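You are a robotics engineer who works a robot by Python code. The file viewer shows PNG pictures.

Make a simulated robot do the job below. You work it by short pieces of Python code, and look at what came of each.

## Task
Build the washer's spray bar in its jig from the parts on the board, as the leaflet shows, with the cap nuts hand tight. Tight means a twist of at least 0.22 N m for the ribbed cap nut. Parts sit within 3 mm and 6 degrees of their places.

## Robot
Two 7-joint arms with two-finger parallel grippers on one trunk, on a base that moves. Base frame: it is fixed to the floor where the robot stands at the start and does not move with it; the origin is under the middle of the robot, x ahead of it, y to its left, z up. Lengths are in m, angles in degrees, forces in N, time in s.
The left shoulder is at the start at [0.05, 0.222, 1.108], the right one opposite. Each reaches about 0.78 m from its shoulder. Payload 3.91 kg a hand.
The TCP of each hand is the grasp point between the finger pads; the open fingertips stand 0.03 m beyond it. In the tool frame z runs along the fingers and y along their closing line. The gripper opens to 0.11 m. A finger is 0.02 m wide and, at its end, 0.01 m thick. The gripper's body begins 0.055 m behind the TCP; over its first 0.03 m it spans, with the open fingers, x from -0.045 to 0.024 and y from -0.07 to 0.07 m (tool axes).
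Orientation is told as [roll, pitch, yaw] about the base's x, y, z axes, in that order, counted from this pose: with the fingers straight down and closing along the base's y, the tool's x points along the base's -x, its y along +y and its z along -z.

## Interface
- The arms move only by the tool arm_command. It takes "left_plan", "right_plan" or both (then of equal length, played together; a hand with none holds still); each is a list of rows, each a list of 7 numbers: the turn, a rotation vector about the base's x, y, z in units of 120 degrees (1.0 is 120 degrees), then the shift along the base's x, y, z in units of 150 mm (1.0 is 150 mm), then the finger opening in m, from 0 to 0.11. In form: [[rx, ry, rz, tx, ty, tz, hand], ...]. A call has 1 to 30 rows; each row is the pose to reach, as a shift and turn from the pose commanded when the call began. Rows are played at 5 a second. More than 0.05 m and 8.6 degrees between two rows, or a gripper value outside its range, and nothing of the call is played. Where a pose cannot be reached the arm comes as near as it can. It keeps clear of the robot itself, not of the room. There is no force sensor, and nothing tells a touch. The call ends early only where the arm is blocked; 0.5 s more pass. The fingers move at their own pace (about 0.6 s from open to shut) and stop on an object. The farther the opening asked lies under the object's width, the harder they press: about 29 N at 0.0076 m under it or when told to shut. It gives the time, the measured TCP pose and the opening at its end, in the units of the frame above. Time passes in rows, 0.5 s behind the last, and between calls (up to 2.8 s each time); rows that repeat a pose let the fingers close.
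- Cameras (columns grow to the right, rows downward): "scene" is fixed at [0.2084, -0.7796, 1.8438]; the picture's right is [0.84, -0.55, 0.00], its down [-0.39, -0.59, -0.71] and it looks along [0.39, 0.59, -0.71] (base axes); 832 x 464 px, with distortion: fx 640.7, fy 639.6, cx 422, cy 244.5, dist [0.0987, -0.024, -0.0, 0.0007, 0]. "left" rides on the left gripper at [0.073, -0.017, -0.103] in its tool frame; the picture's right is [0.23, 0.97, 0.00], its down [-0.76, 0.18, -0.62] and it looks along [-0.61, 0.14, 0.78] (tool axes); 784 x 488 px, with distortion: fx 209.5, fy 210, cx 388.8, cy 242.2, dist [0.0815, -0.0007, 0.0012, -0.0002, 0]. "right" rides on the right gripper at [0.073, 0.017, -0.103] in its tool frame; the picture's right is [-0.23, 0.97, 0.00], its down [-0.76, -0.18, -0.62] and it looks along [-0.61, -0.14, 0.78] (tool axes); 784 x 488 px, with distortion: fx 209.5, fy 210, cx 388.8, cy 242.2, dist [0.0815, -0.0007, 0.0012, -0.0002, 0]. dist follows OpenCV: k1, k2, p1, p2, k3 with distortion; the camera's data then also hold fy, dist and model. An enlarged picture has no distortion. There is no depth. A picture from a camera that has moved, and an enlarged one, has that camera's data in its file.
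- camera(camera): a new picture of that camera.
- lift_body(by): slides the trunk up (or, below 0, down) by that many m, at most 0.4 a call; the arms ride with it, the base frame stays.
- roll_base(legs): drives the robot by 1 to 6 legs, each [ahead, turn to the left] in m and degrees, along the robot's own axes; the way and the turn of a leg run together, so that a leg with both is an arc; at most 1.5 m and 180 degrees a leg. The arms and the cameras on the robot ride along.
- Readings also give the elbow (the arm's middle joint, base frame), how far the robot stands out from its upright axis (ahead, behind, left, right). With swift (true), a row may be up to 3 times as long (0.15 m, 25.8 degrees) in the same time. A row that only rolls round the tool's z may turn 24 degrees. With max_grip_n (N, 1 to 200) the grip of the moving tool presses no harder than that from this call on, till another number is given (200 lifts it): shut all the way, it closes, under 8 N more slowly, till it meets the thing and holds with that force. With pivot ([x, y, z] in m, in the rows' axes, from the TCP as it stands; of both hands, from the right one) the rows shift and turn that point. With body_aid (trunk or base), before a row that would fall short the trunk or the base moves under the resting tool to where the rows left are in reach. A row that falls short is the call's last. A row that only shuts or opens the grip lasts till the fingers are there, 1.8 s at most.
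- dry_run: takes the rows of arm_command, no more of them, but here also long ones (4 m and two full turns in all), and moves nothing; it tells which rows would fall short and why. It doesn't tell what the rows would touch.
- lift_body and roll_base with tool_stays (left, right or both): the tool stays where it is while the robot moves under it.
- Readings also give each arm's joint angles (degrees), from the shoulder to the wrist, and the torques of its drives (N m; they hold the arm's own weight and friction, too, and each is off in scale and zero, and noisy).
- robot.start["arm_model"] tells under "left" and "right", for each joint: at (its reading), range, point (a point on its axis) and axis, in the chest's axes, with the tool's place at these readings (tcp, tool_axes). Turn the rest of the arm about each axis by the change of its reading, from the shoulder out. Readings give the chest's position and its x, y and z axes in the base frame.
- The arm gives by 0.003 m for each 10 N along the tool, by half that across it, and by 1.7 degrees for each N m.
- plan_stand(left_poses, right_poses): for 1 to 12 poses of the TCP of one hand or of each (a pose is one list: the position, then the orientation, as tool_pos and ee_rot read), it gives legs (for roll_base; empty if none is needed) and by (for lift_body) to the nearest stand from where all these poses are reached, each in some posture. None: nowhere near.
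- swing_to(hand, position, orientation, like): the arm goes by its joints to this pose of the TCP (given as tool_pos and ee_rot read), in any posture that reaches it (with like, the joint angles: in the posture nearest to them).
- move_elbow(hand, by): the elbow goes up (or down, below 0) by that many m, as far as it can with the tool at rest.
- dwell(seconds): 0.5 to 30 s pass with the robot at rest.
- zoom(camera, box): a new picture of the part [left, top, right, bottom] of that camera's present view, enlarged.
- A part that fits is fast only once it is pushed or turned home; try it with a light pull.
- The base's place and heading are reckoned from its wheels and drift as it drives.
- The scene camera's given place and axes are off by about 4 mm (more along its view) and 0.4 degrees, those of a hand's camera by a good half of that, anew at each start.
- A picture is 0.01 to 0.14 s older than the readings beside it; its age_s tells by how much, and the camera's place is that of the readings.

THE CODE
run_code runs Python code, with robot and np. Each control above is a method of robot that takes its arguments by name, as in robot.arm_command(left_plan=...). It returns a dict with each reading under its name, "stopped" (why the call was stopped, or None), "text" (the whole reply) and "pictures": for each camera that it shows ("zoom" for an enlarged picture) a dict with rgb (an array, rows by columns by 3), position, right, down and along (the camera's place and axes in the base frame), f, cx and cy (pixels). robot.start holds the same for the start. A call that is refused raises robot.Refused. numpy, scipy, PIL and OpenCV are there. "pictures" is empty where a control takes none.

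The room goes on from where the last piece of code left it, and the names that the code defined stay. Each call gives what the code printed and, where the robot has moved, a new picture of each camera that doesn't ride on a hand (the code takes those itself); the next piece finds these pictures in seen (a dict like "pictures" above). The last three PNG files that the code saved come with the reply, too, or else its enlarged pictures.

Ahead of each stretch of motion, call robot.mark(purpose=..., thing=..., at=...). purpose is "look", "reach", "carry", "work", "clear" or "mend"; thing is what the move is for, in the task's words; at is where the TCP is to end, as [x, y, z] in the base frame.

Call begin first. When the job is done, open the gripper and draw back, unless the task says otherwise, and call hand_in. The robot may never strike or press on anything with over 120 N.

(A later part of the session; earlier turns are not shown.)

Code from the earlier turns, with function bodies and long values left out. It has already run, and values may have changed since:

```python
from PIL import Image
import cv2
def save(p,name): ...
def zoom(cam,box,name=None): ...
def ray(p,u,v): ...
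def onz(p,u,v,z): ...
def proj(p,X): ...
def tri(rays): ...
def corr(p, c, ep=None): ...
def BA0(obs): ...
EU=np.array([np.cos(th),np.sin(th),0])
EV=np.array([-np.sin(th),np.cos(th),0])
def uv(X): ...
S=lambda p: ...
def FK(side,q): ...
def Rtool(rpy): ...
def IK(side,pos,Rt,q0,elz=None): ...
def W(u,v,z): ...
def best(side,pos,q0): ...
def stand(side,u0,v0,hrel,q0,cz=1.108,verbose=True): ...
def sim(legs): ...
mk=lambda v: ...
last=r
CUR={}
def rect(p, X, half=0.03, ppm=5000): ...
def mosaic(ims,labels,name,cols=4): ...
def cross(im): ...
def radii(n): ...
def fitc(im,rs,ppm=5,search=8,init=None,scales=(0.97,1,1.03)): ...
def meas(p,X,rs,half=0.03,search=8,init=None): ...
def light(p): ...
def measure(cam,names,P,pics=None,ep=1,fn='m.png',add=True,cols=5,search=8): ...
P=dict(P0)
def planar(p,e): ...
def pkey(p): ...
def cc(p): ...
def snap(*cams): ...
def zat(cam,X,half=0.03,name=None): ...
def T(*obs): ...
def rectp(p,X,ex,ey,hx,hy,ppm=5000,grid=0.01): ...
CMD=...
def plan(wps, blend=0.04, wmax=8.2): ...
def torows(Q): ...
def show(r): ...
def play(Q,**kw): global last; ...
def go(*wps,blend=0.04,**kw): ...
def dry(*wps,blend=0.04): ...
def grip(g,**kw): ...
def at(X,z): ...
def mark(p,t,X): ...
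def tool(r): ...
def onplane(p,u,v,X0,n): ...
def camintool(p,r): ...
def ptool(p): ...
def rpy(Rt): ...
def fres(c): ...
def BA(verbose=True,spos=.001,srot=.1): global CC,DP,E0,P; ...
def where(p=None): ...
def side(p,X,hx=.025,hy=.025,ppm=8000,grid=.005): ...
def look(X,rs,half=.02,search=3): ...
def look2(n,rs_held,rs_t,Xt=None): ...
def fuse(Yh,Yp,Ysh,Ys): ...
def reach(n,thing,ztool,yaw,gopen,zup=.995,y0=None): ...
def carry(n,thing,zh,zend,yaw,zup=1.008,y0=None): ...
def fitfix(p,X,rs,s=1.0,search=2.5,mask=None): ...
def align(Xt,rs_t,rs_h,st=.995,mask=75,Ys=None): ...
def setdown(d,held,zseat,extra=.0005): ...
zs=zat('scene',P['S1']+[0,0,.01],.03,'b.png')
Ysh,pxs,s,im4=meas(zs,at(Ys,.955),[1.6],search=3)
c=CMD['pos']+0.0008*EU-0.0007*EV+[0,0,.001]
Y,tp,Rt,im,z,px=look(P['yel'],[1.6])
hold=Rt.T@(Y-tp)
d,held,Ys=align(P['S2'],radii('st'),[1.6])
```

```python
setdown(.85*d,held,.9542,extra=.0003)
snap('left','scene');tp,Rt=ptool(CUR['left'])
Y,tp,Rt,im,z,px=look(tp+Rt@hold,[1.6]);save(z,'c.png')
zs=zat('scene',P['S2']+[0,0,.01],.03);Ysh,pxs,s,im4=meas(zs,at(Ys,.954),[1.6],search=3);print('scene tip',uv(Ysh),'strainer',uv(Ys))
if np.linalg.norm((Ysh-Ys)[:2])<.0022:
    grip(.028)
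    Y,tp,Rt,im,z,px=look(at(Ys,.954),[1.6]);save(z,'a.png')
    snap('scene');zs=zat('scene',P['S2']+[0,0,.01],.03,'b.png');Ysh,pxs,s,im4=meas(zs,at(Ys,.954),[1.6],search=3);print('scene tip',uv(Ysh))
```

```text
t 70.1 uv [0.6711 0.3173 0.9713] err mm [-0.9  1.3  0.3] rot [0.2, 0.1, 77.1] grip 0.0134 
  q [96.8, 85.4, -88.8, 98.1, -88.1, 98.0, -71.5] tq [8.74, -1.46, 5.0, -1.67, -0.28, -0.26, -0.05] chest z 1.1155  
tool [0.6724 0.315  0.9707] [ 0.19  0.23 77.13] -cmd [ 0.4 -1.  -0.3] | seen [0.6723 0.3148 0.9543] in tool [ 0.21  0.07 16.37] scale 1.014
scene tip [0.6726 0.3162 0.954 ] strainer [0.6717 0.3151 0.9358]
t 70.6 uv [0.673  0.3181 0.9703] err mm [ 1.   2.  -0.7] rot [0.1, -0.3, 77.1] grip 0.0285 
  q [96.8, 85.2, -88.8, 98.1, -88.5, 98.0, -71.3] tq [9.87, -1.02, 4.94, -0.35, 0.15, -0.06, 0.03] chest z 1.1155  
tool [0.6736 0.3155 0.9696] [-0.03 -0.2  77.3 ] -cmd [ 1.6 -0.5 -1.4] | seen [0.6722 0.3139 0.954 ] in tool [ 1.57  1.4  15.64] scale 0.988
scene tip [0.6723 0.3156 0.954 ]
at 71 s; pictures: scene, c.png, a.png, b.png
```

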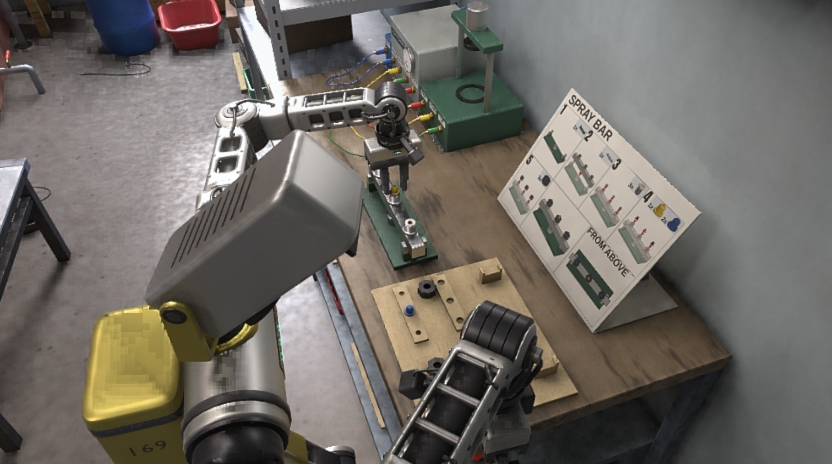

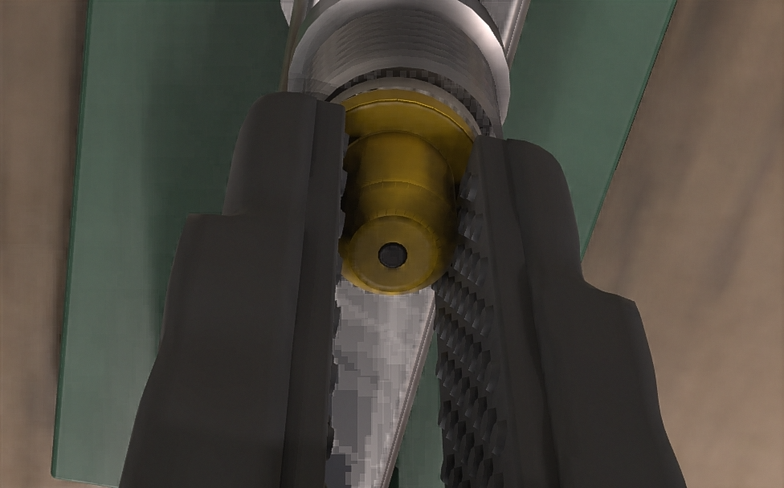

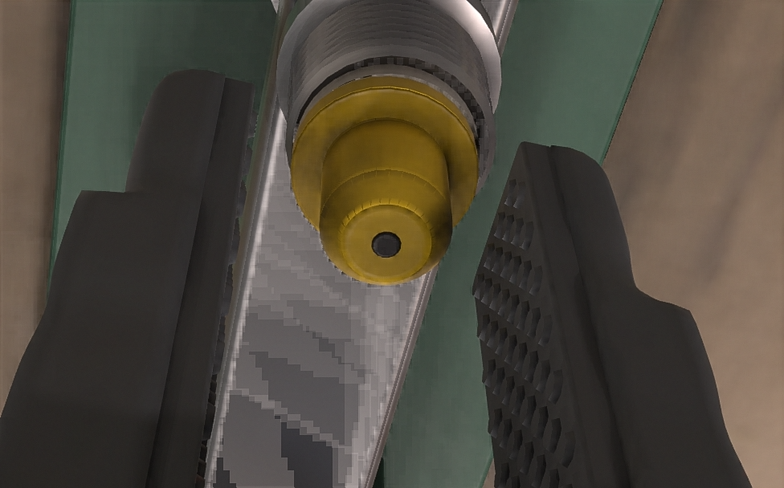

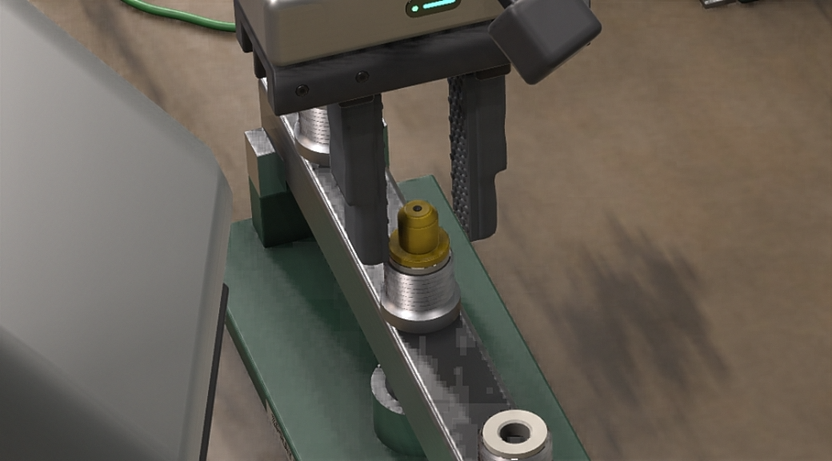

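```python
OFFm=0.0003*EU+0.0003*EV
reach('bl2','blue nozzle',.0175,77,.026,zup=1.008)
Y,tp,Rt,im,z,px=look(P['bl2'],[1.6]);save(z,'a.png');print('map',uv(P['bl2']))
```

```text
t 73.6 uv [0.6164 0.0512 0.89  ] err mm [-1.2 -0.6  0.7] rot [0.1, -0.1, 77.2] grip 0.0266 
  q [86.2, 58.3, -93.7, 127.4, -95.7, 85.8, -14.9] tq [11.6, 0.4, 4.15, -0.37, 0.08, -0.04, 0.04] chest z 1.1161  
tool [0.6174 0.0494 0.889 ] [ 0.08 -0.07 77.19] -cmd [-0.2 -2.4 -0.3] | seen [0.6178 0.0516 0.8718] in tool [-2.13 -0.52 17.23] scale 1.024
map [0.6179 0.0521 0.8718]
at 74 s; pictures: scene, a.png
```

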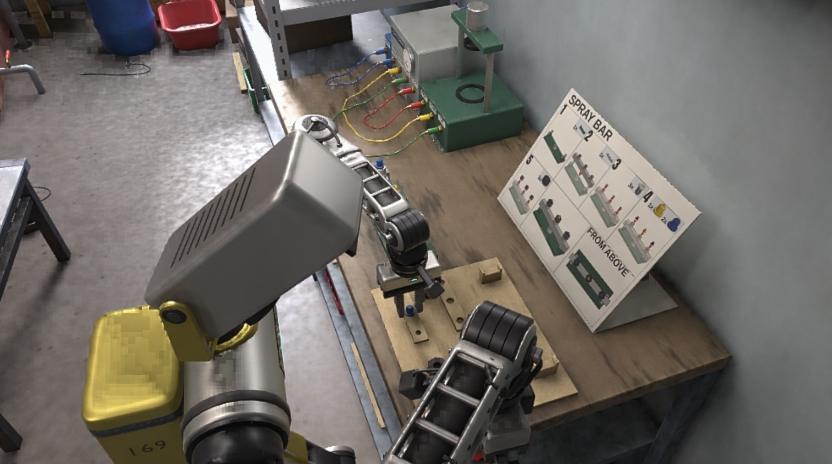

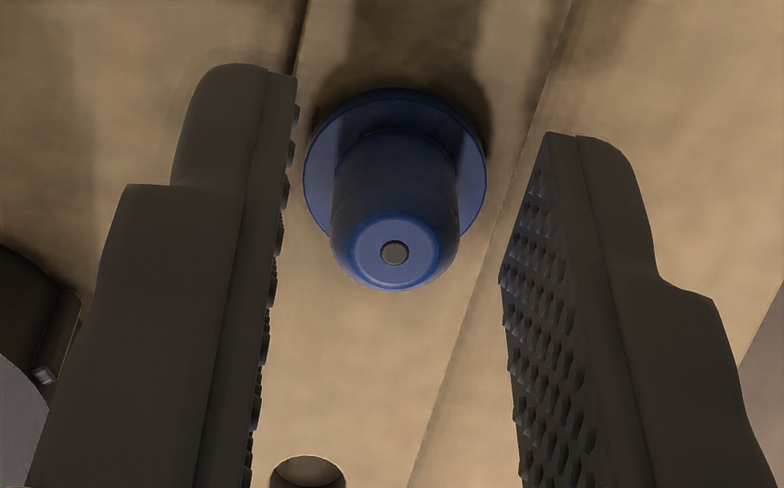

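```python
c=CMD['pos']+0.0004*EU+0.0012*EV
play(np.array([np.r_[c,77,.022],np.r_[c,77,.005]]))
Y,tp,Rt,im,z,px=look(P['bl2'],[1.6]);hold=Rt.T@(Y-tp)
assert .011<last['left_grip_width']<.016
OFFm=0.0008*EU-0.0004*EV
carry('S3','blue nozzle',.988,.971,77,zup=1.008)
d,held,Ys=align(P['S3'],radii('st'),[1.6])
```

```text
t 74.7 uv [0.6161 0.0523 0.8911] err mm [-1.9 -0.7  1.8] rot [0.1, -0.1, 77.2] grip 0.0134 
  q [86.3, 58.6, -93.6, 127.4, -95.5, 85.9, -15.2] tq [12.05, 1.73, 4.14, -0.36, 0.09, -0.01, -0.03] chest z 1.1161  
tool [0.6176 0.0511 0.8909] [ 0.09  0.06 77.22] -cmd [-0.4 -1.9  1.6] | seen [0.6172 0.0524 0.8718] in tool [-1.37  0.26 19.06] scale 1.039
t 77.1 uv [0.6724 0.2164 0.987 ] err mm [-2.   2.1 -1. ] rot [0.1, -0.1, 77.2] grip 0.0133 
  q [95.5, 77.0, -84.5, 109.1, -85.2, 99.9, -51.7] tq [10.68, 0.17, 4.83, -1.03, 0.07, -0.07, 0.12] chest z 1.1158  
held scale 1.052 in tool [-1.35  0.28 19.06] rpy [ 0.11  0.03 77.13]
D -1.2 shift hand [ 0.4 -1.8] scene [-1.2 -0.5] held [0.6756 0.2152 0.9659] target [0.6743 0.2146 0.9358] tool-cmd [ 1.5 -0.4 -3. ]
at 77 s; pictures: scene, b.png, a.png, m.png
```

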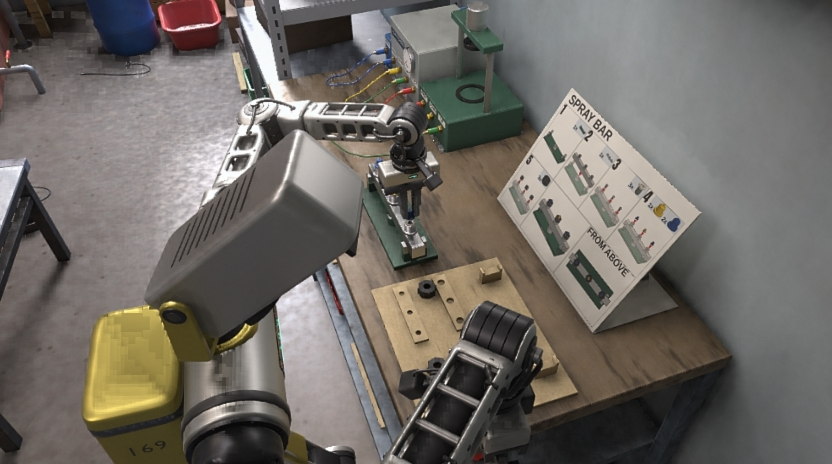

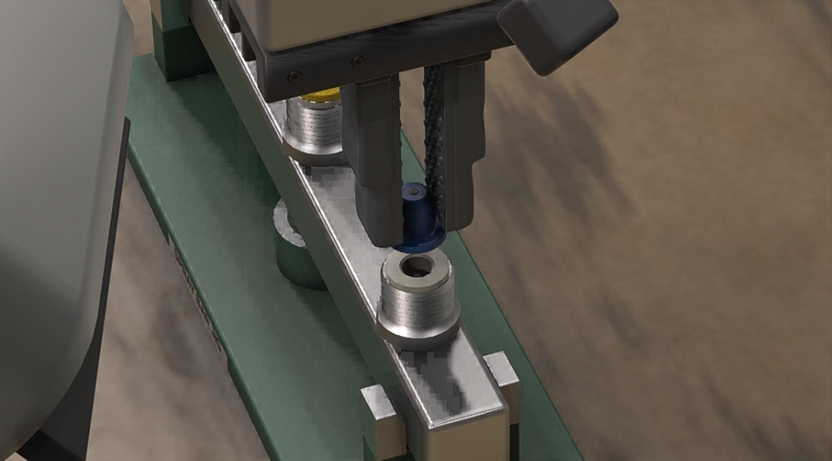

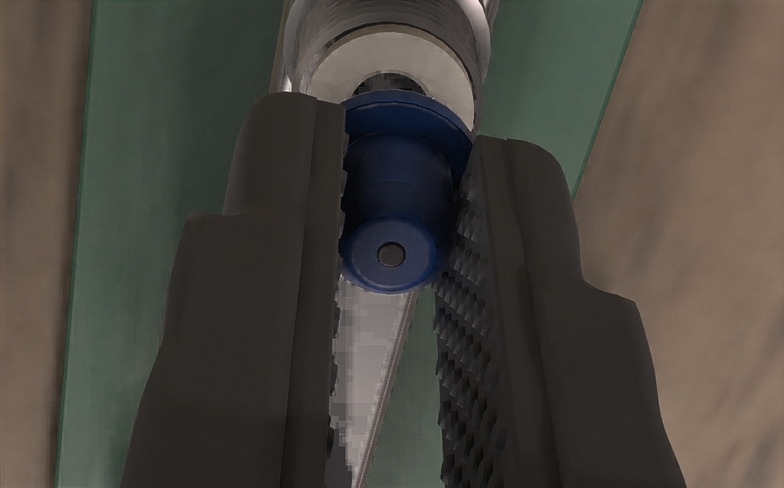

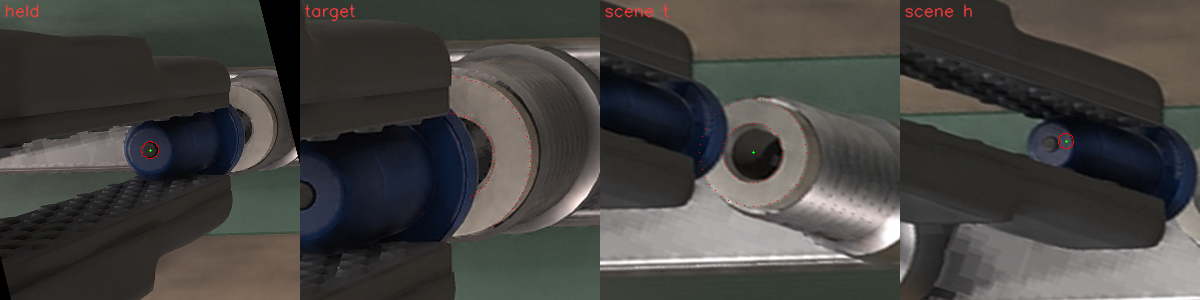

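```python
_meas=meas
def meas(p,X,rs,half=0.03,search=8,init=None):
    if p['cam']=='scene' and rs==[1.6]: return _meas(p,X,[1.6,4.3],half,min(search,SR),init)
    return _meas(p,X,rs,half,search,init)
SR=1.5
d,held,Ys=align(P['S3'],radii('st'),[1.6])
```

```text
held scale 1.052 in tool [-1.35  0.28 19.06] rpy [ 0.11  0.03 77.13]
D 1.4 shift hand [-0.  -0.7] scene [ 0.2 -0.9] held [0.6741 0.2155 0.9685] target [0.6743 0.2146 0.9358] tool-cmd [ 0.1 -0.1 -0.4]
at 77 s; pictures: b.png, a.png, m.png
```

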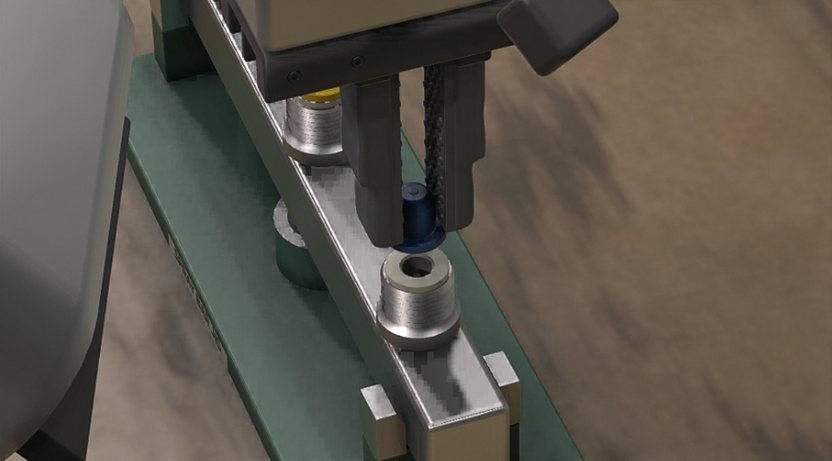

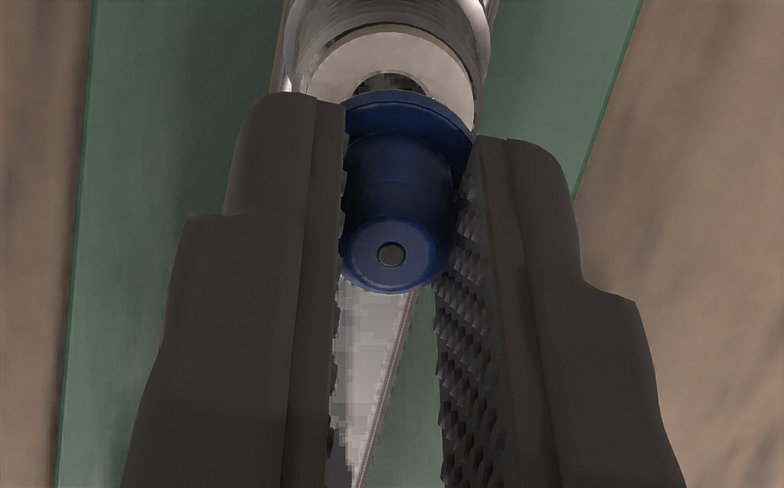

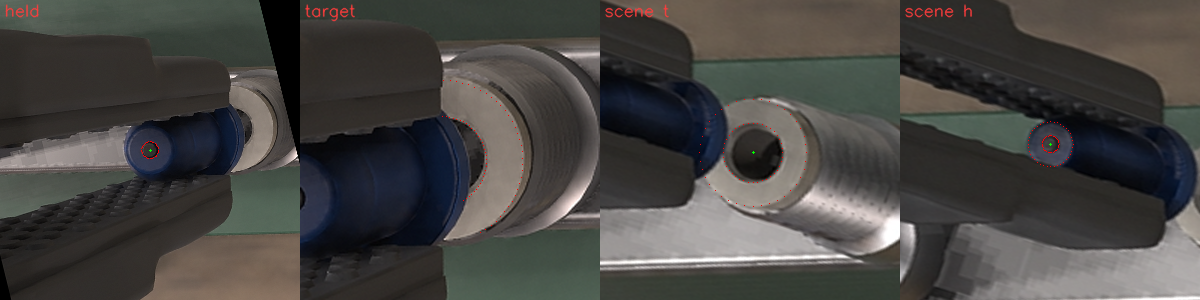

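```python
setdown(.7*d,held,.9542,extra=.0003)
snap('left','scene');tp,Rt=ptool(CUR['left'])
Y,tp,Rt,im,z,px=look(tp+Rt@hold,[1.6]);save(z,'c.png')
zs=zat('scene',P['S3']+[0,0,.01],.03);Ysh,pxs,s,im4=meas(zs,at(Ys,.954),[1.6],search=3);print('scene tip',uv(Ysh),'strainer',uv(Ys))
if np.linalg.norm((Ysh-Ys)[:2])<.0022:
    grip(.028)
    Y,tp,Rt,im,z,px=look(at(Ys,.954),[1.6]);save(z,'a.png')
    snap('scene');zs=zat('scene',P['S3']+[0,0,.01],.03,'b.png');Ysh,pxs,s,im4=meas(zs,at(Ys,.954),[1.6],search=3);print('scene tip',uv(Ysh))
```

```text
t 78.5 uv [0.674  0.2146 0.9738] err mm [-0.4  0.9  0.4] rot [0.1, -0.2, 77.2] grip 0.0133 
  q [93.8, 77.1, -85.2, 109.5, -86.3, 97.9, -51.6] tq [10.24, 0.55, 5.25, -0.73, 0.16, -0.01, 0.04] chest z 1.1158  
tool [0.6738 0.213  0.9729] [ 0.12 -0.01 77.27] -cmd [-0.6 -0.7 -0.4] | seen [0.6735 0.2143 0.9539] in tool [-1.34  0.28 19.06] scale 1.046
scene tip [0.6752 0.215  0.954 ] strainer [0.6743 0.2146 0.9358]
t 79.1 uv [0.6739 0.2147 0.9736] err mm [-0.6  0.9  0.2] rot [0.1, -0.1, 77.2] grip 0.0285 
  q [93.8, 77.1, -85.2, 109.5, -86.3, 97.8, -51.6] tq [10.92, -0.11, 4.9, -1.11, 0.08, 0.01, -0.02] chest z 1.1158  
tool [0.6738 0.213  0.9728] [ 0.12  0.   77.28] -cmd [-0.6 -0.8 -0.6] | seen [0.6736 0.2137 0.954 ] in tool [-0.73  0.15 18.83] scale 1.015
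scene tip [0.6747 0.2142 0.954 ]
at 79 s; pictures: scene, c.png, a.png, b.png
```

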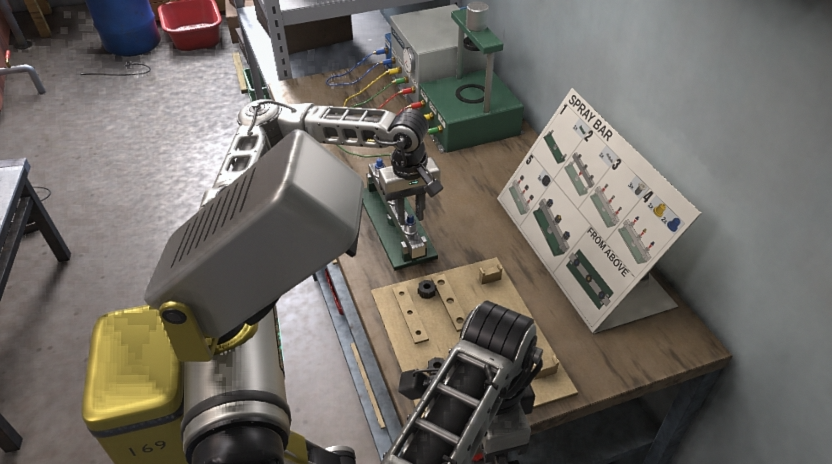

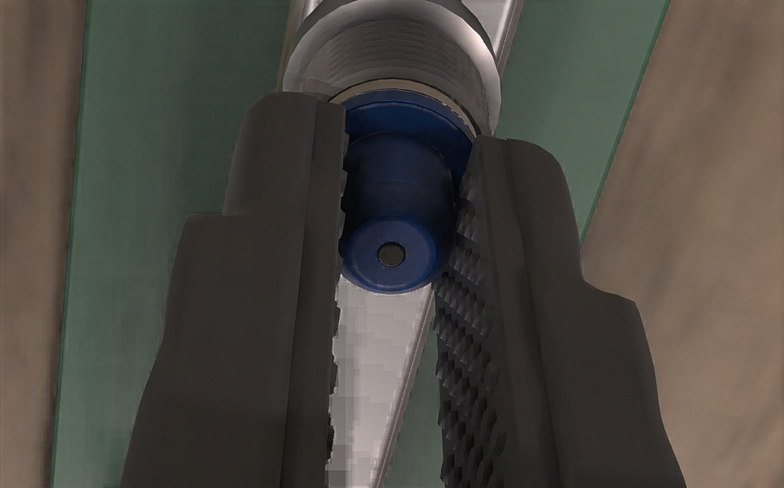

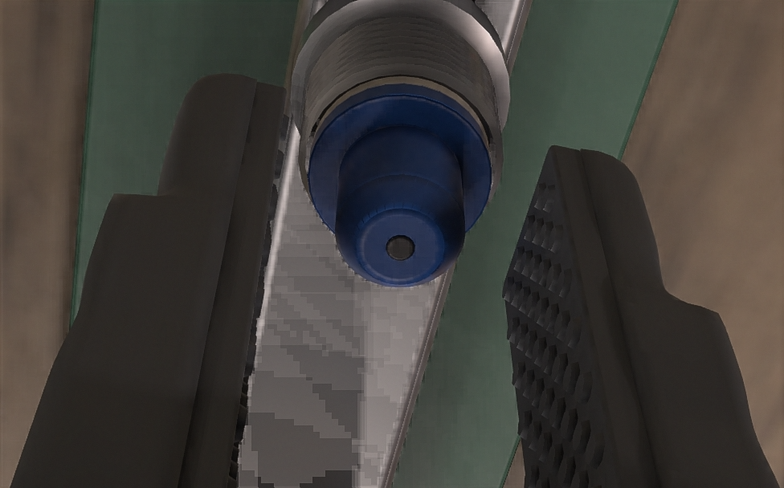

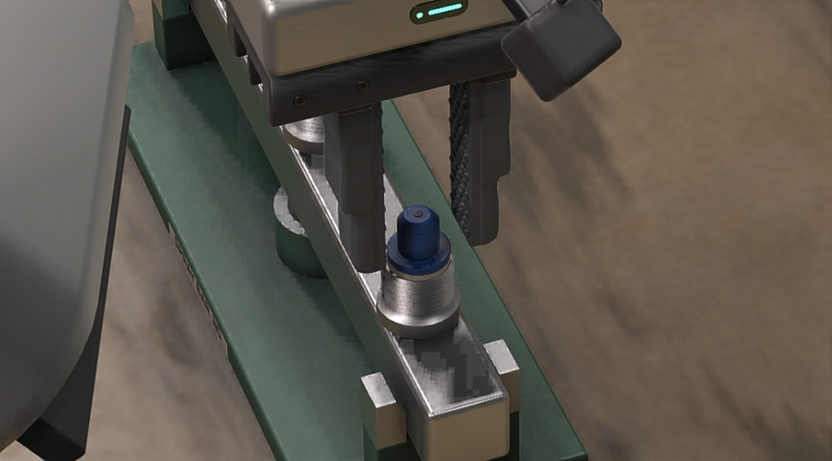

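```python
OFFm=0.0005*EU-0.0002*EV
def reachnut(n,yaw,ztool=.0178,gopen=.05,zup=1.003):
    g=at(P[n],P[n][2]+ztool)-OFFm;y0=CMD['yaw'];mark('reach','cap nut',g)
    w=[(at(CMD['pos'],max(zup,CMD['pos'][2]+.03)),y0+(yaw-y0)*.08,CMD['g'],.04),(at(g,zup-.01),y0+(yaw-y0)*.75,gopen,.045),(g+[0,0,.026],yaw,gopen,.035),(g,yaw,gopen,.009)]
    Q=plan(w,.04);print(len(Q),'rows',robot.dry_run(left_plan=torows(Q[:30]))['text']);return Q
Q=reachnut('nC',182.6);print(np.c_[np.array([uv(q[:3]) for q in Q]),Q[:,3:]])
```

```text
17 rows every row is in reach
[[  0.6744   0.2137   0.9828  79.6448   0.028 ]
 [  0.6741   0.2084   0.9969  86.9182   0.029 ]
 [  0.6735   0.197    1.0001  94.8527   0.0311]
 [  0.6728   0.1844   1.0005 102.7873   0.0334]
 [  0.6721   0.1711   0.9997 110.7218   0.0359]
 [  0.6713   0.1578   0.9985 118.6564   0.0383]
 [  0.6706   0.1444   0.9973 126.5909   0.0408]
 [  0.6699   0.1311   0.9961 134.5254   0.0433]
 [  0.6692   0.1187   0.9932 142.46     0.0455]
 [  0.6686   0.1081   0.9872 150.3945   0.0475]
 [  0.6681   0.0997   0.9772 158.3291   0.049 ]
 [  0.6678   0.095    0.9609 166.2636   0.0499]
 [  0.6678   0.0945   0.9365 174.1982   0.05  ]
 [  0.6678   0.0945   0.9094 181.1965   0.05  ]
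 [  0.6678   0.0945   0.8958 182.6      0.05  ]
 [  0.6678   0.0945   0.8878 182.6      0.05  ]
 [  0.6678   0.0945   0.8849 182.6      0.05  ]]
at 79 s; pictures: scene
```

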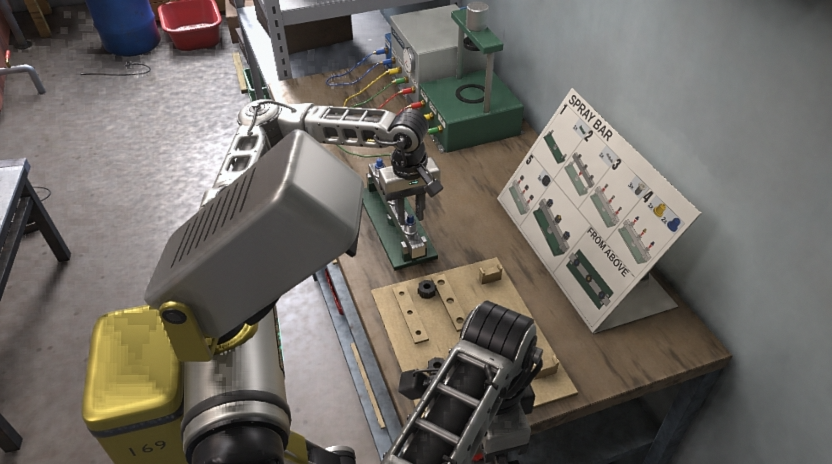

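```python
play(Q,max_grip_n=14)
Y,tp,Rt,im,z,px=look(P['nC'],radii('n'),half=.028);save(z,'a.png');print('map',uv(P['nC']));Image.fromarray(im).save('m.png')
save(CUR['left'],'left.png')
```

```text
t 82.9 uv [0.668  0.096  0.8831] err mm [ 0.2  1.5 -1.8] rot [-0.1, -0.2, -177.4] grip 0.0502 
  q [85.2, 61.6, -93.6, 115.9, -95.3, 84.1, 75.9] tq [12.5, 0.35, 5.07, -0.29, 0.11, 0.01, -0.01] chest z 1.1205  
tool [0.6682 0.0944 0.8834] [  -0.04   -0.12 -177.33] -cmd [ 0.3 -0.1 -1.5] | seen [0.6673 0.0928 0.8671] in tool [-1.23  1.34 16.35] scale 1.009
map [0.6683 0.0943 0.8671]
at 83 s; pictures: scene, a.png, m.png, left.png
```

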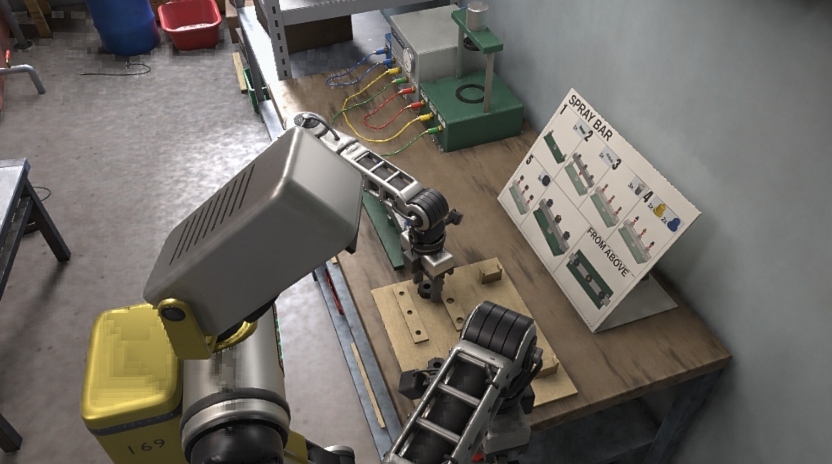

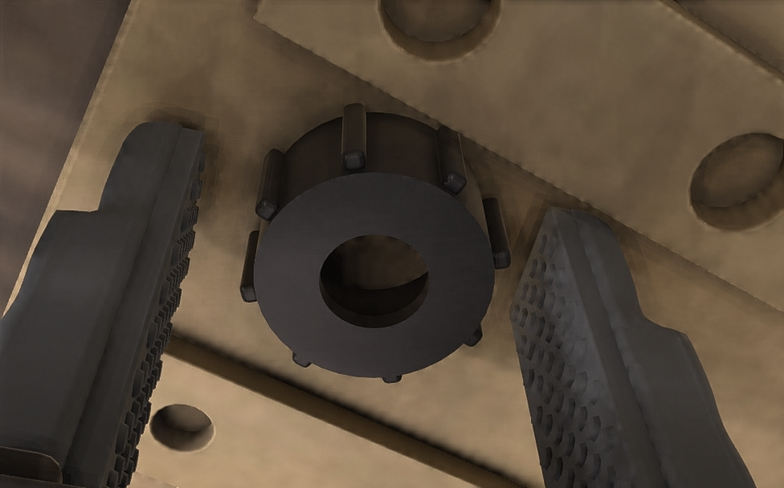

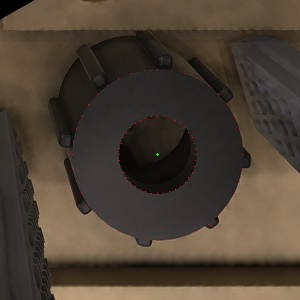

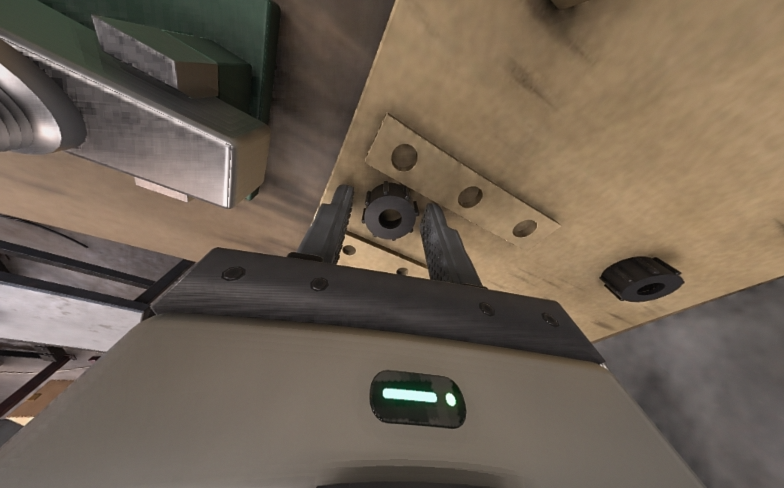

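```python
def nutintool(X0=None,name='a.png'):
    snap('left');tp,Rt=ptool(CUR['left']);X=tp+Rt@(hold if X0 is None else X0);z=zat('left',X,.028,name)
    Y,px,s,im=meas(z,X,radii('n'),search=4);o=cc(z)['position'];Y=o+(Y-o)*1.001/s
    h=Rt.T@(Y-tp)
    # rib phase in the tool's frame
    a=np.radians(np.arange(0,360,1.));Pn=[Y+Rt@np.array([r*np.cos(t),r*np.sin(t),.0015]) for r in(.0178,.0183,.0188) for t in a]
    print('nut in tool',np.round(h*1000,2),'scale %.3f'%s,'rpy',np.round(rpy(Rt),2))
    im2=rectp(z,Y,-Rt[:,1],Rt[:,0],.025,.025,8000,grid=.01);Image.fromarray(np.hstack([cv2.resize(im,(401,401)),im2])).save('m.png')
    return h,tp,Rt
h,tp,Rt=nutintool(np.array([0,0,.016]))
c=CMD['pos']+0.8*(Rt@np.array([h[0],h[1],0]))
play(np.array([np.r_[c,CMD['yaw'],.045],np.r_[c,CMD['yaw'],.025]]))
hold,tp,Rt=nutintool(h)
```

```text
nut in tool [-0.68  1.18 15.47] scale 1.005 rpy [  -0.04   -0.12 -177.33]
t 84.0 uv [0.6673 0.0957 0.8832] err mm [-0.2  2.3 -1.7] rot [-0.1, -0.2, -177.4] grip 0.0363 
  q [85.1, 61.4, -93.5, 116.1, -95.3, 84.1, 76.2] tq [12.79, 1.58, 4.63, 0.04, 0.09, -0.08, 0.0] chest z 1.1205  
nut in tool [ 0.42  0.04 15.27] scale 1.003 rpy [  -0.     -0.16 -177.19]
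at 84 s; pictures: scene, a.png, m.png
```

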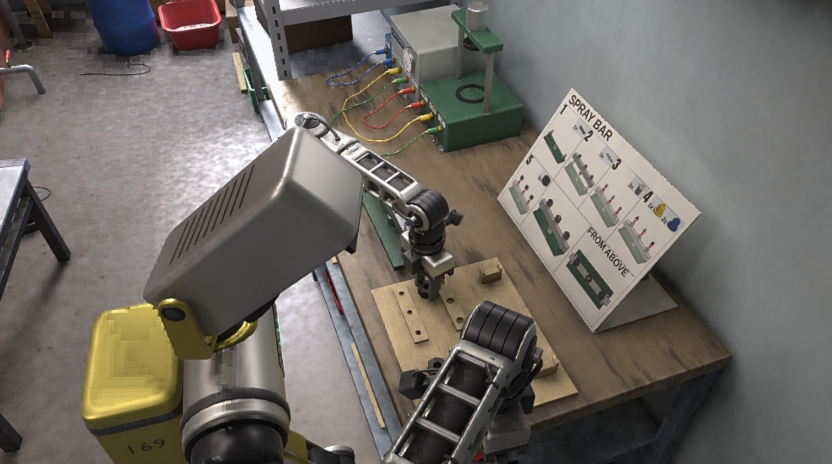

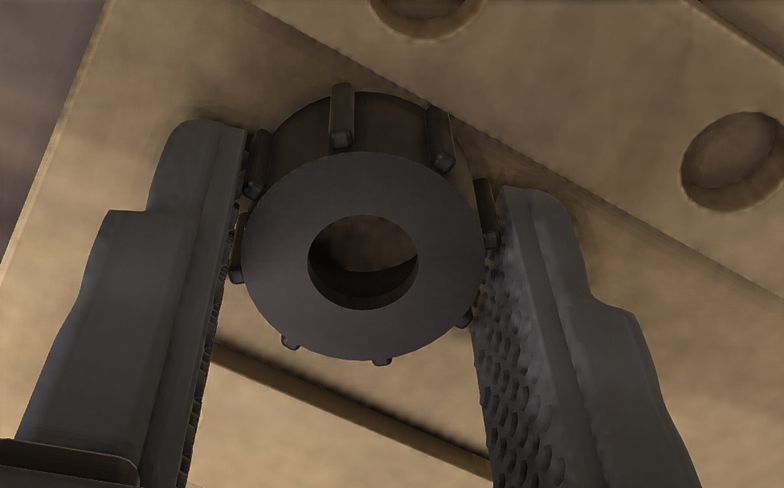

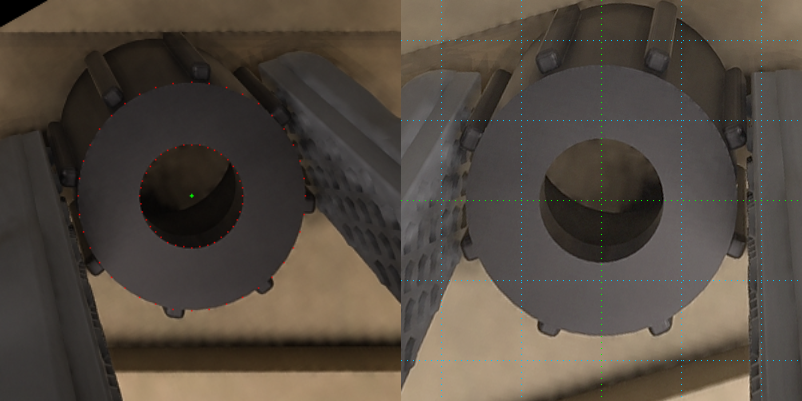

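```python
P['P1']=W(.6689,.4150,.9333);P['P2']=W(.6717,.3151,.9333);P['P3']=W(.6745,.2152,.9333)
OFFm=0.0012*EU-0.0003*EV
def carrynut(n,yaw,zup=1.018):
    hv=at(P[n],.962+.020+hold[2])-OFFm-Rtool([0,0,yaw])@np.array([hold[0],hold[1],0]);y0=CMD['yaw'];g=CMD['g']
    mark('carry','cap nut',hv-[0,0,.03])
    w=[(at(CMD['pos'],CMD['pos'][2]+.012),y0,g,.015),(at(CMD['pos'],zup),y0+(yaw-y0)*.25,g,.04),(at(hv,zup),y0+(yaw-y0)*.95,g,.045),(hv+[0,0,.008],yaw,g,.02),(hv,yaw,g,.005)]
    Q=plan(w,.045);print(len(Q),'rows',robot.dry_run(left_plan=torows(Q[:30]))['text']);return Q
Q=carrynut('P1',330);print(np.c_[np.array([uv(q[:3]) for q in Q]),Q[:,3:]])
```

```text
22 rows every row is in reach
[[  0.6676   0.0935   0.8898 182.6      0.025 ]
 [  0.6676   0.0935   0.9052 185.6434   0.025 ]
 [  0.6676   0.0935   0.9304 192.8242   0.025 ]
 [  0.6676   0.0935   0.9569 200.8601   0.025 ]
 [  0.6676   0.094    0.9827 208.8961   0.025 ]
 [  0.6676   0.1008   1.002  216.932    0.025 ]
 [  0.6676   0.1148   1.0136 224.968    0.025 ]
 [  0.6676   0.1358   1.018  233.0039   0.025 ]
 [  0.6677   0.1608   1.018  241.0399   0.025 ]
 [  0.6677   0.1858   1.018  249.0758   0.025 ]
 [  0.6678   0.2109   1.018  257.1118   0.025 ]
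 [  0.6678   0.2359   1.018  265.1477   0.025 ]
 [  0.6678   0.261    1.018  273.1837   0.025 ]
 [  0.6679   0.286    1.018  281.2196   0.025 ]
 [  0.6679   0.3111   1.018  289.2556   0.025 ]
 [  0.668    0.3361   1.018  297.2915   0.025 ]
 [  0.668    0.3612   1.018  305.3275   0.025 ]
 [  0.668    0.3858   1.0178 313.3634   0.025 ]
 [  0.6681   0.4074   1.0158 321.3994   0.025 ]
 [  0.6681   0.4151   1.0054 329.2242   0.025 ]
 [  0.6681   0.4151   0.9989 330.       0.025 ]
 [  0.6681   0.4151   0.9973 330.       0.025 ]]
at 84 s; pictures: scene
```

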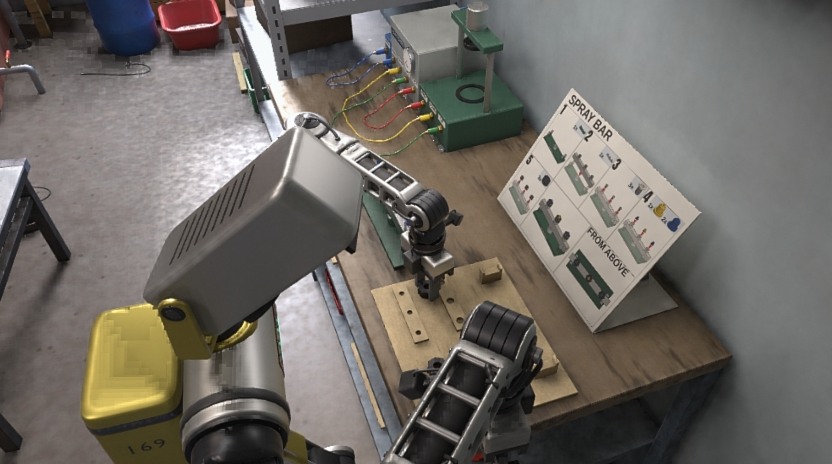

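```python
play(Q);print(last['text'].split('\n')[-7:])
hold,tp,Rt=nutintool();save(CUR['left'],'left.png');where()
snap('scene');zs=zat('scene',P['P1']+[0,0,.03],.04,'b.png')
```

```text
t 88.6 uv [0.6691 0.4144 0.9985] err mm [ 1.  -0.8  1.2] rot [0.0, -0.1, -30.0] grip 0.0363 
  q [92.8, 86.5, -80.0, 80.2, -92.1, 102.5, 162.1] tq [8.28, 0.71, 4.56, 0.02, 0.13, -0.05, -0.08] chest z 1.1205  
['right_elbow: [0.2111, -0.6266, 1.3254]', "left joints allow a turn about the tool's z of: [330.0, -10.0]", 'trunk travel left (down, up): [-0.362, 0.12]', 'robot x, y, heading: [0.2201, -0.1841, -18.6]', 'stands out: [0.412, 0.293, 0.63, 0.5]', 'chest position: [0.2217, -0.1807, 1.1205]', 'chest axes: [[0.9479, -0.3186, 0.0], [0.3186, 0.9479, 0.0], [0.0, 0.0, 1.0]]']
nut in tool [ 0.45 -0.01 15.17] scale 1.002 rpy [  0.04  -0.04 -29.81]
tool (map) [0.6695 0.4145 0.9974] [  0.0409  -0.0434 -29.8111] minus cmd mm [ 1.4 -0.7  0.1] cmd yaw 330.0
at 89 s; pictures: scene, m.png, left.png, b.png
```

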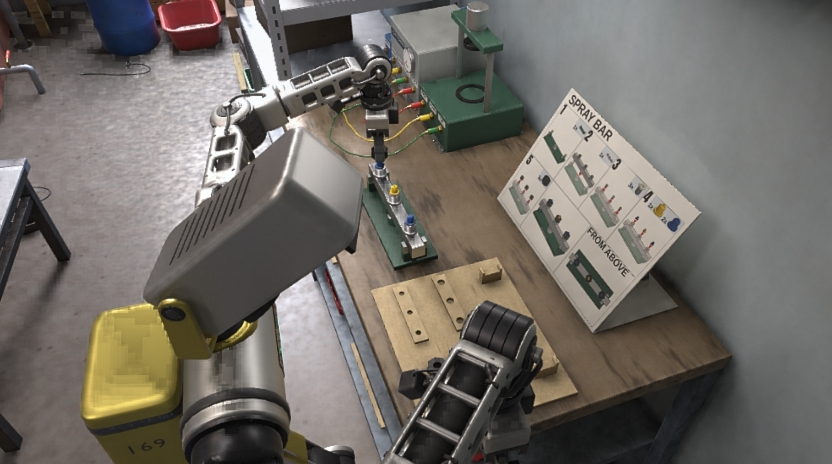

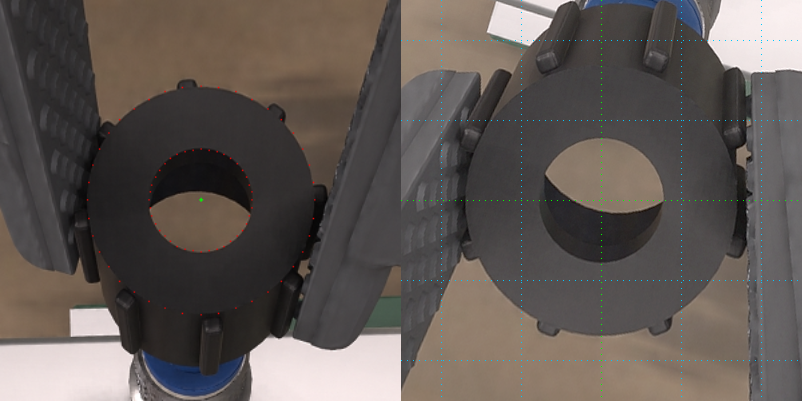

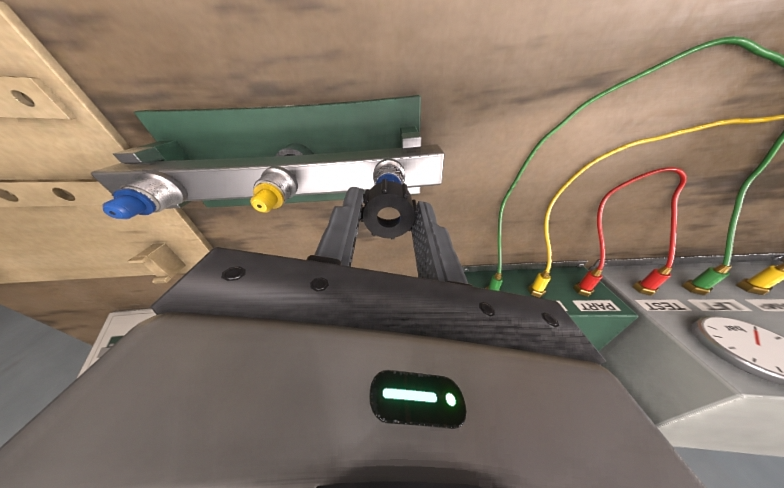

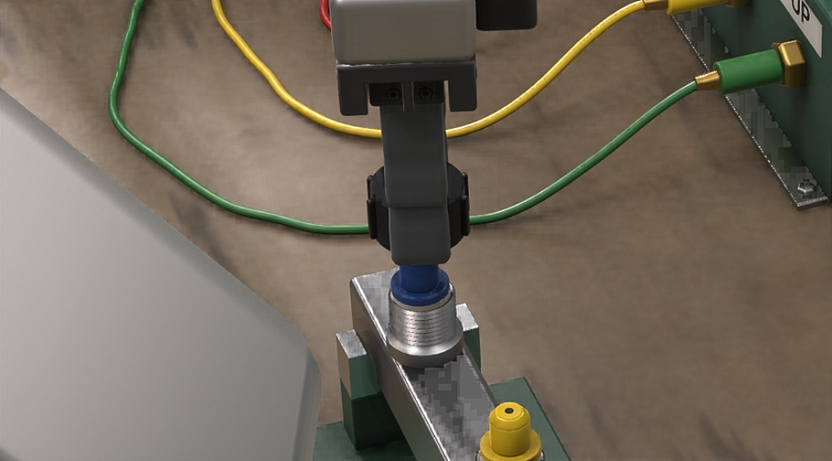

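```python
SR=2.5
def tips(names):
    for n in names:
        X=at(P['P'+n],.954);z=zat('scene',X,.02);Y,px,s,im=meas(z,X,[1.6],search=2.5);P['N'+n]=Y;print('N'+n,uv(Y))
tips('23')
def pnp(names):
    q=cc(CUR['left']);rays=[];ims=[]
    for n in names:
        z=zat('left',P[n],.015);Y,px,s,im=_meas(z,P[n],[1.6,4.3],.02,3);ims.append(im);o,d=ray(cc(z),*px);rays.append((P[n],d))
    C,e=tri(rays);print('camera shift mm',np.round(uv(C-q['position'])*1000,1),np.round(np.array(e)*1000,2));return C-q['position'],ims
sh,ims=pnp(['N2','N3'])
nut=tp+sh+Rt@hold;print('nut top (map)',uv(nut),'port',uv(P['P1']))
zt=zat('left',P['P1'],.02)
Yf,im=fitfix(zt,at(P['P1'],.9388)-[0,0,sh[2]],[10.75],1.0,3,60);print('flange - nut',np.round(uv(Yf-(tp+Rt@hold))*1000,1))
mosaic([cv2.resize(i,(300,300)) for i in ims]+[im],['N2','N3','flange'],'m.png',3)
Image.fromarray(side(zs,at(P['P1'],.955),.03,.05,10000)).save('a.png')
```

```text
N2 [0.6723 0.3158 0.954 ]
N3 [0.6748 0.2144 0.954 ]
camera shift mm [ 0.6 -0.1 -0.2] [0.05 0.05]
nut top (map) [0.6696 0.4145 0.982 ] port [0.6689 0.415  0.9333]
flange - nut [ -2.3   0.1 -43.2]
at 89 s; pictures: m.png, a.png
```

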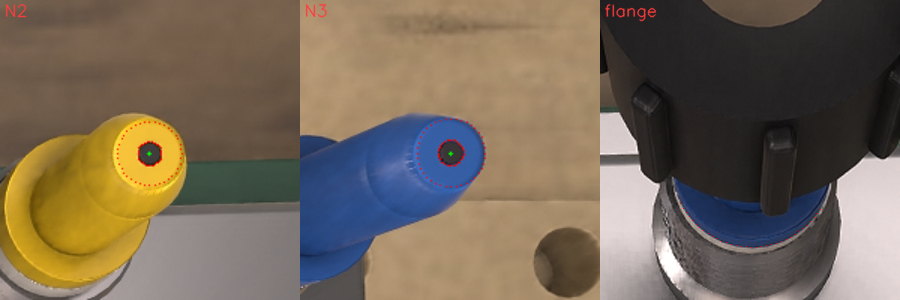

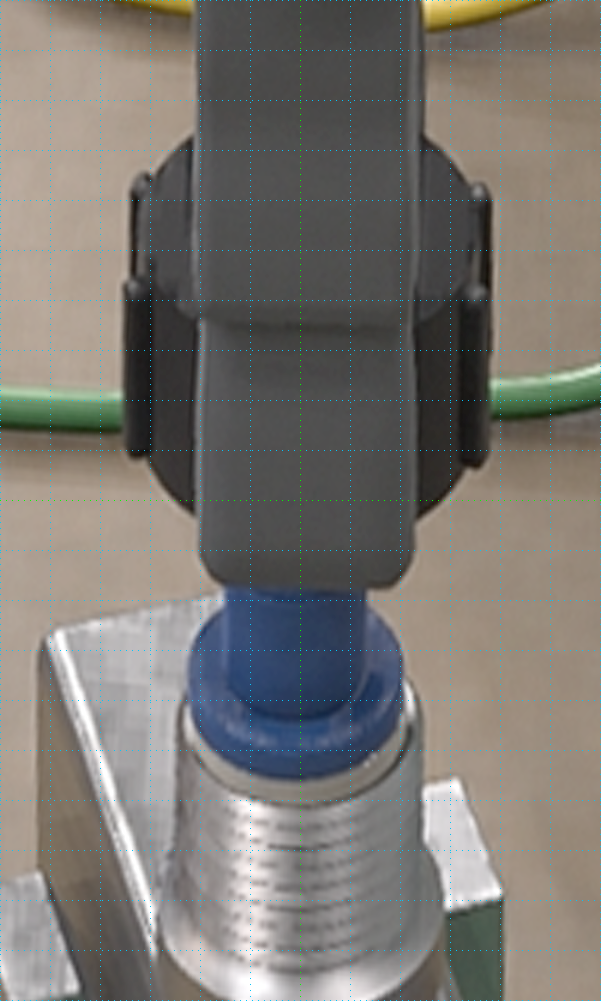

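```python
d=P['P1']-nut;d[2]=0;c=CMD['pos']+.9*d;g=CMD['g'];y=CMD['yaw'];ZC=nut[2]-CMD['pos'][2]  # nut top minus command
go((c-[0,0,.006],y,g,.006),(c-[0,0,.022],y,g,.006),(at(c,.9508-ZC),y,g,.003),blend=.002)
def state(names,n,show_=True):
    global hold
    hold,tp,Rt=nutintool();sh,ims=pnp(names);nut=tp+sh+Rt@hold
    print('nut top',uv(nut),'off port mm',np.round(uv(nut-P[n])[:2]*1000,1),'top above cmd-expected mm %.1f'%((nut[2]-CMD['pos'][2]-ZC)*1000))
    snap('scene');zs=zat('scene',P[n]+[0,0,.01],.03,'b.png');return nut,zs
nut,zs=state(['N2','N3'],'P1')
```

```text
t 90.8 uv [0.6685 0.4157 0.965 ] err mm [ 1.1  0.1 -1.1] rot [0.0, -0.1, -30.1] grip 0.0363 
  q [88.9, 87.8, -82.1, 81.4, -91.0, 96.6, 162.1] tq [7.82, 1.68, 4.69, -0.47, 0.2, 0.04, -0.01] chest z 1.1205  
nut in tool [ 0.49  0.01 15.  ] scale 1.002 rpy [ -0.04  -0.11 -30.04]
camera shift mm [ 0.6  0.9 -1. ] [0.01 0.01]
nut top [0.6688 0.4149 0.9496] off port mm [-0.1 -0.1] top above cmd-expected mm -1.2
at 91 s; pictures: scene, a.png, m.png, b.png
```

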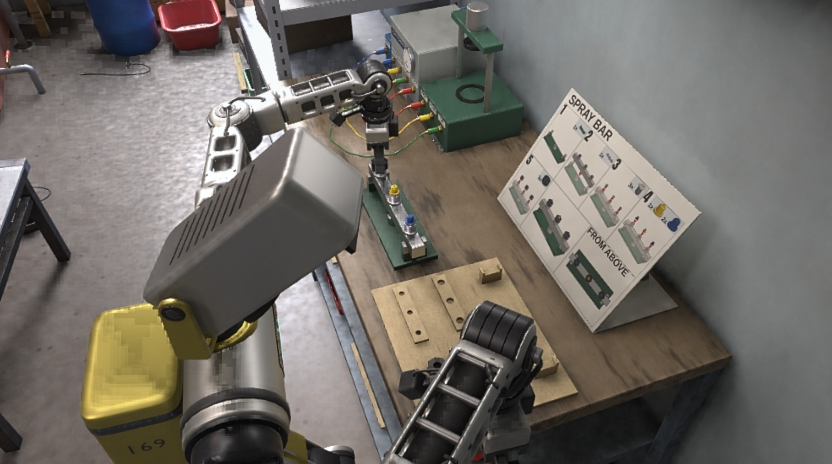

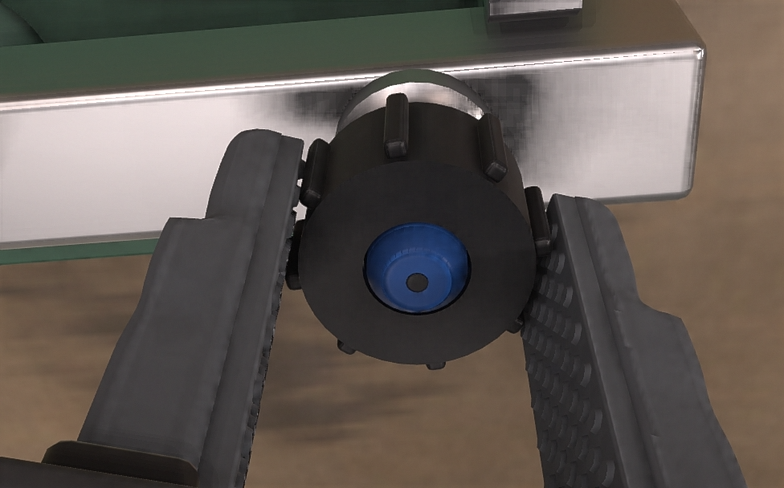

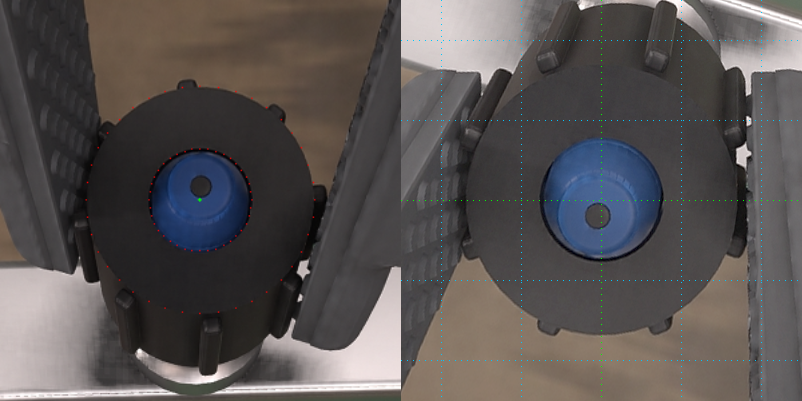

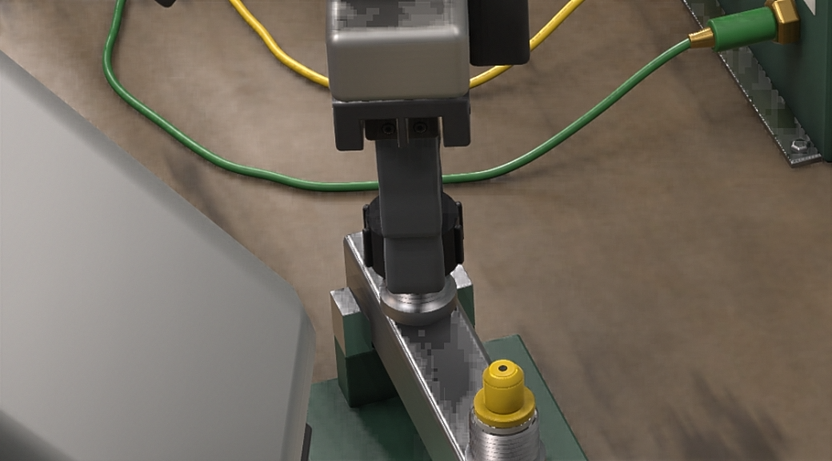

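```python
ZC=nut[2]-CMD['pos'][2]
go((CMD['pos']-[0,0,.005],y,g,.003))
nut,zs=state(['N2','N3'],'P1')
```

```text
t 91.7 uv [0.6682 0.4167 0.964 ] err mm [0.7 1.1 2.9] rot [-0.1, -0.1, -30.1] grip 0.0363 
  q [88.7, 87.8, -82.2, 81.3, -90.9, 96.3, 162.0] tq [5.71, 1.03, 3.69, -0.22, 0.14, 0.0, 0.06] chest z 1.1206  
nut in tool [ 0.48 -0.01 15.18] scale 0.999 rpy [ -0.12  -0.08 -30.01]
camera shift mm [ 0.5  1.3 -0.5] [0.14 0.14]
nut top [0.6686 0.415  0.9481] off port mm [-0.3  0. ] top above cmd-expected mm 3.5
at 92 s; pictures: scene, a.png, m.png, b.png
```

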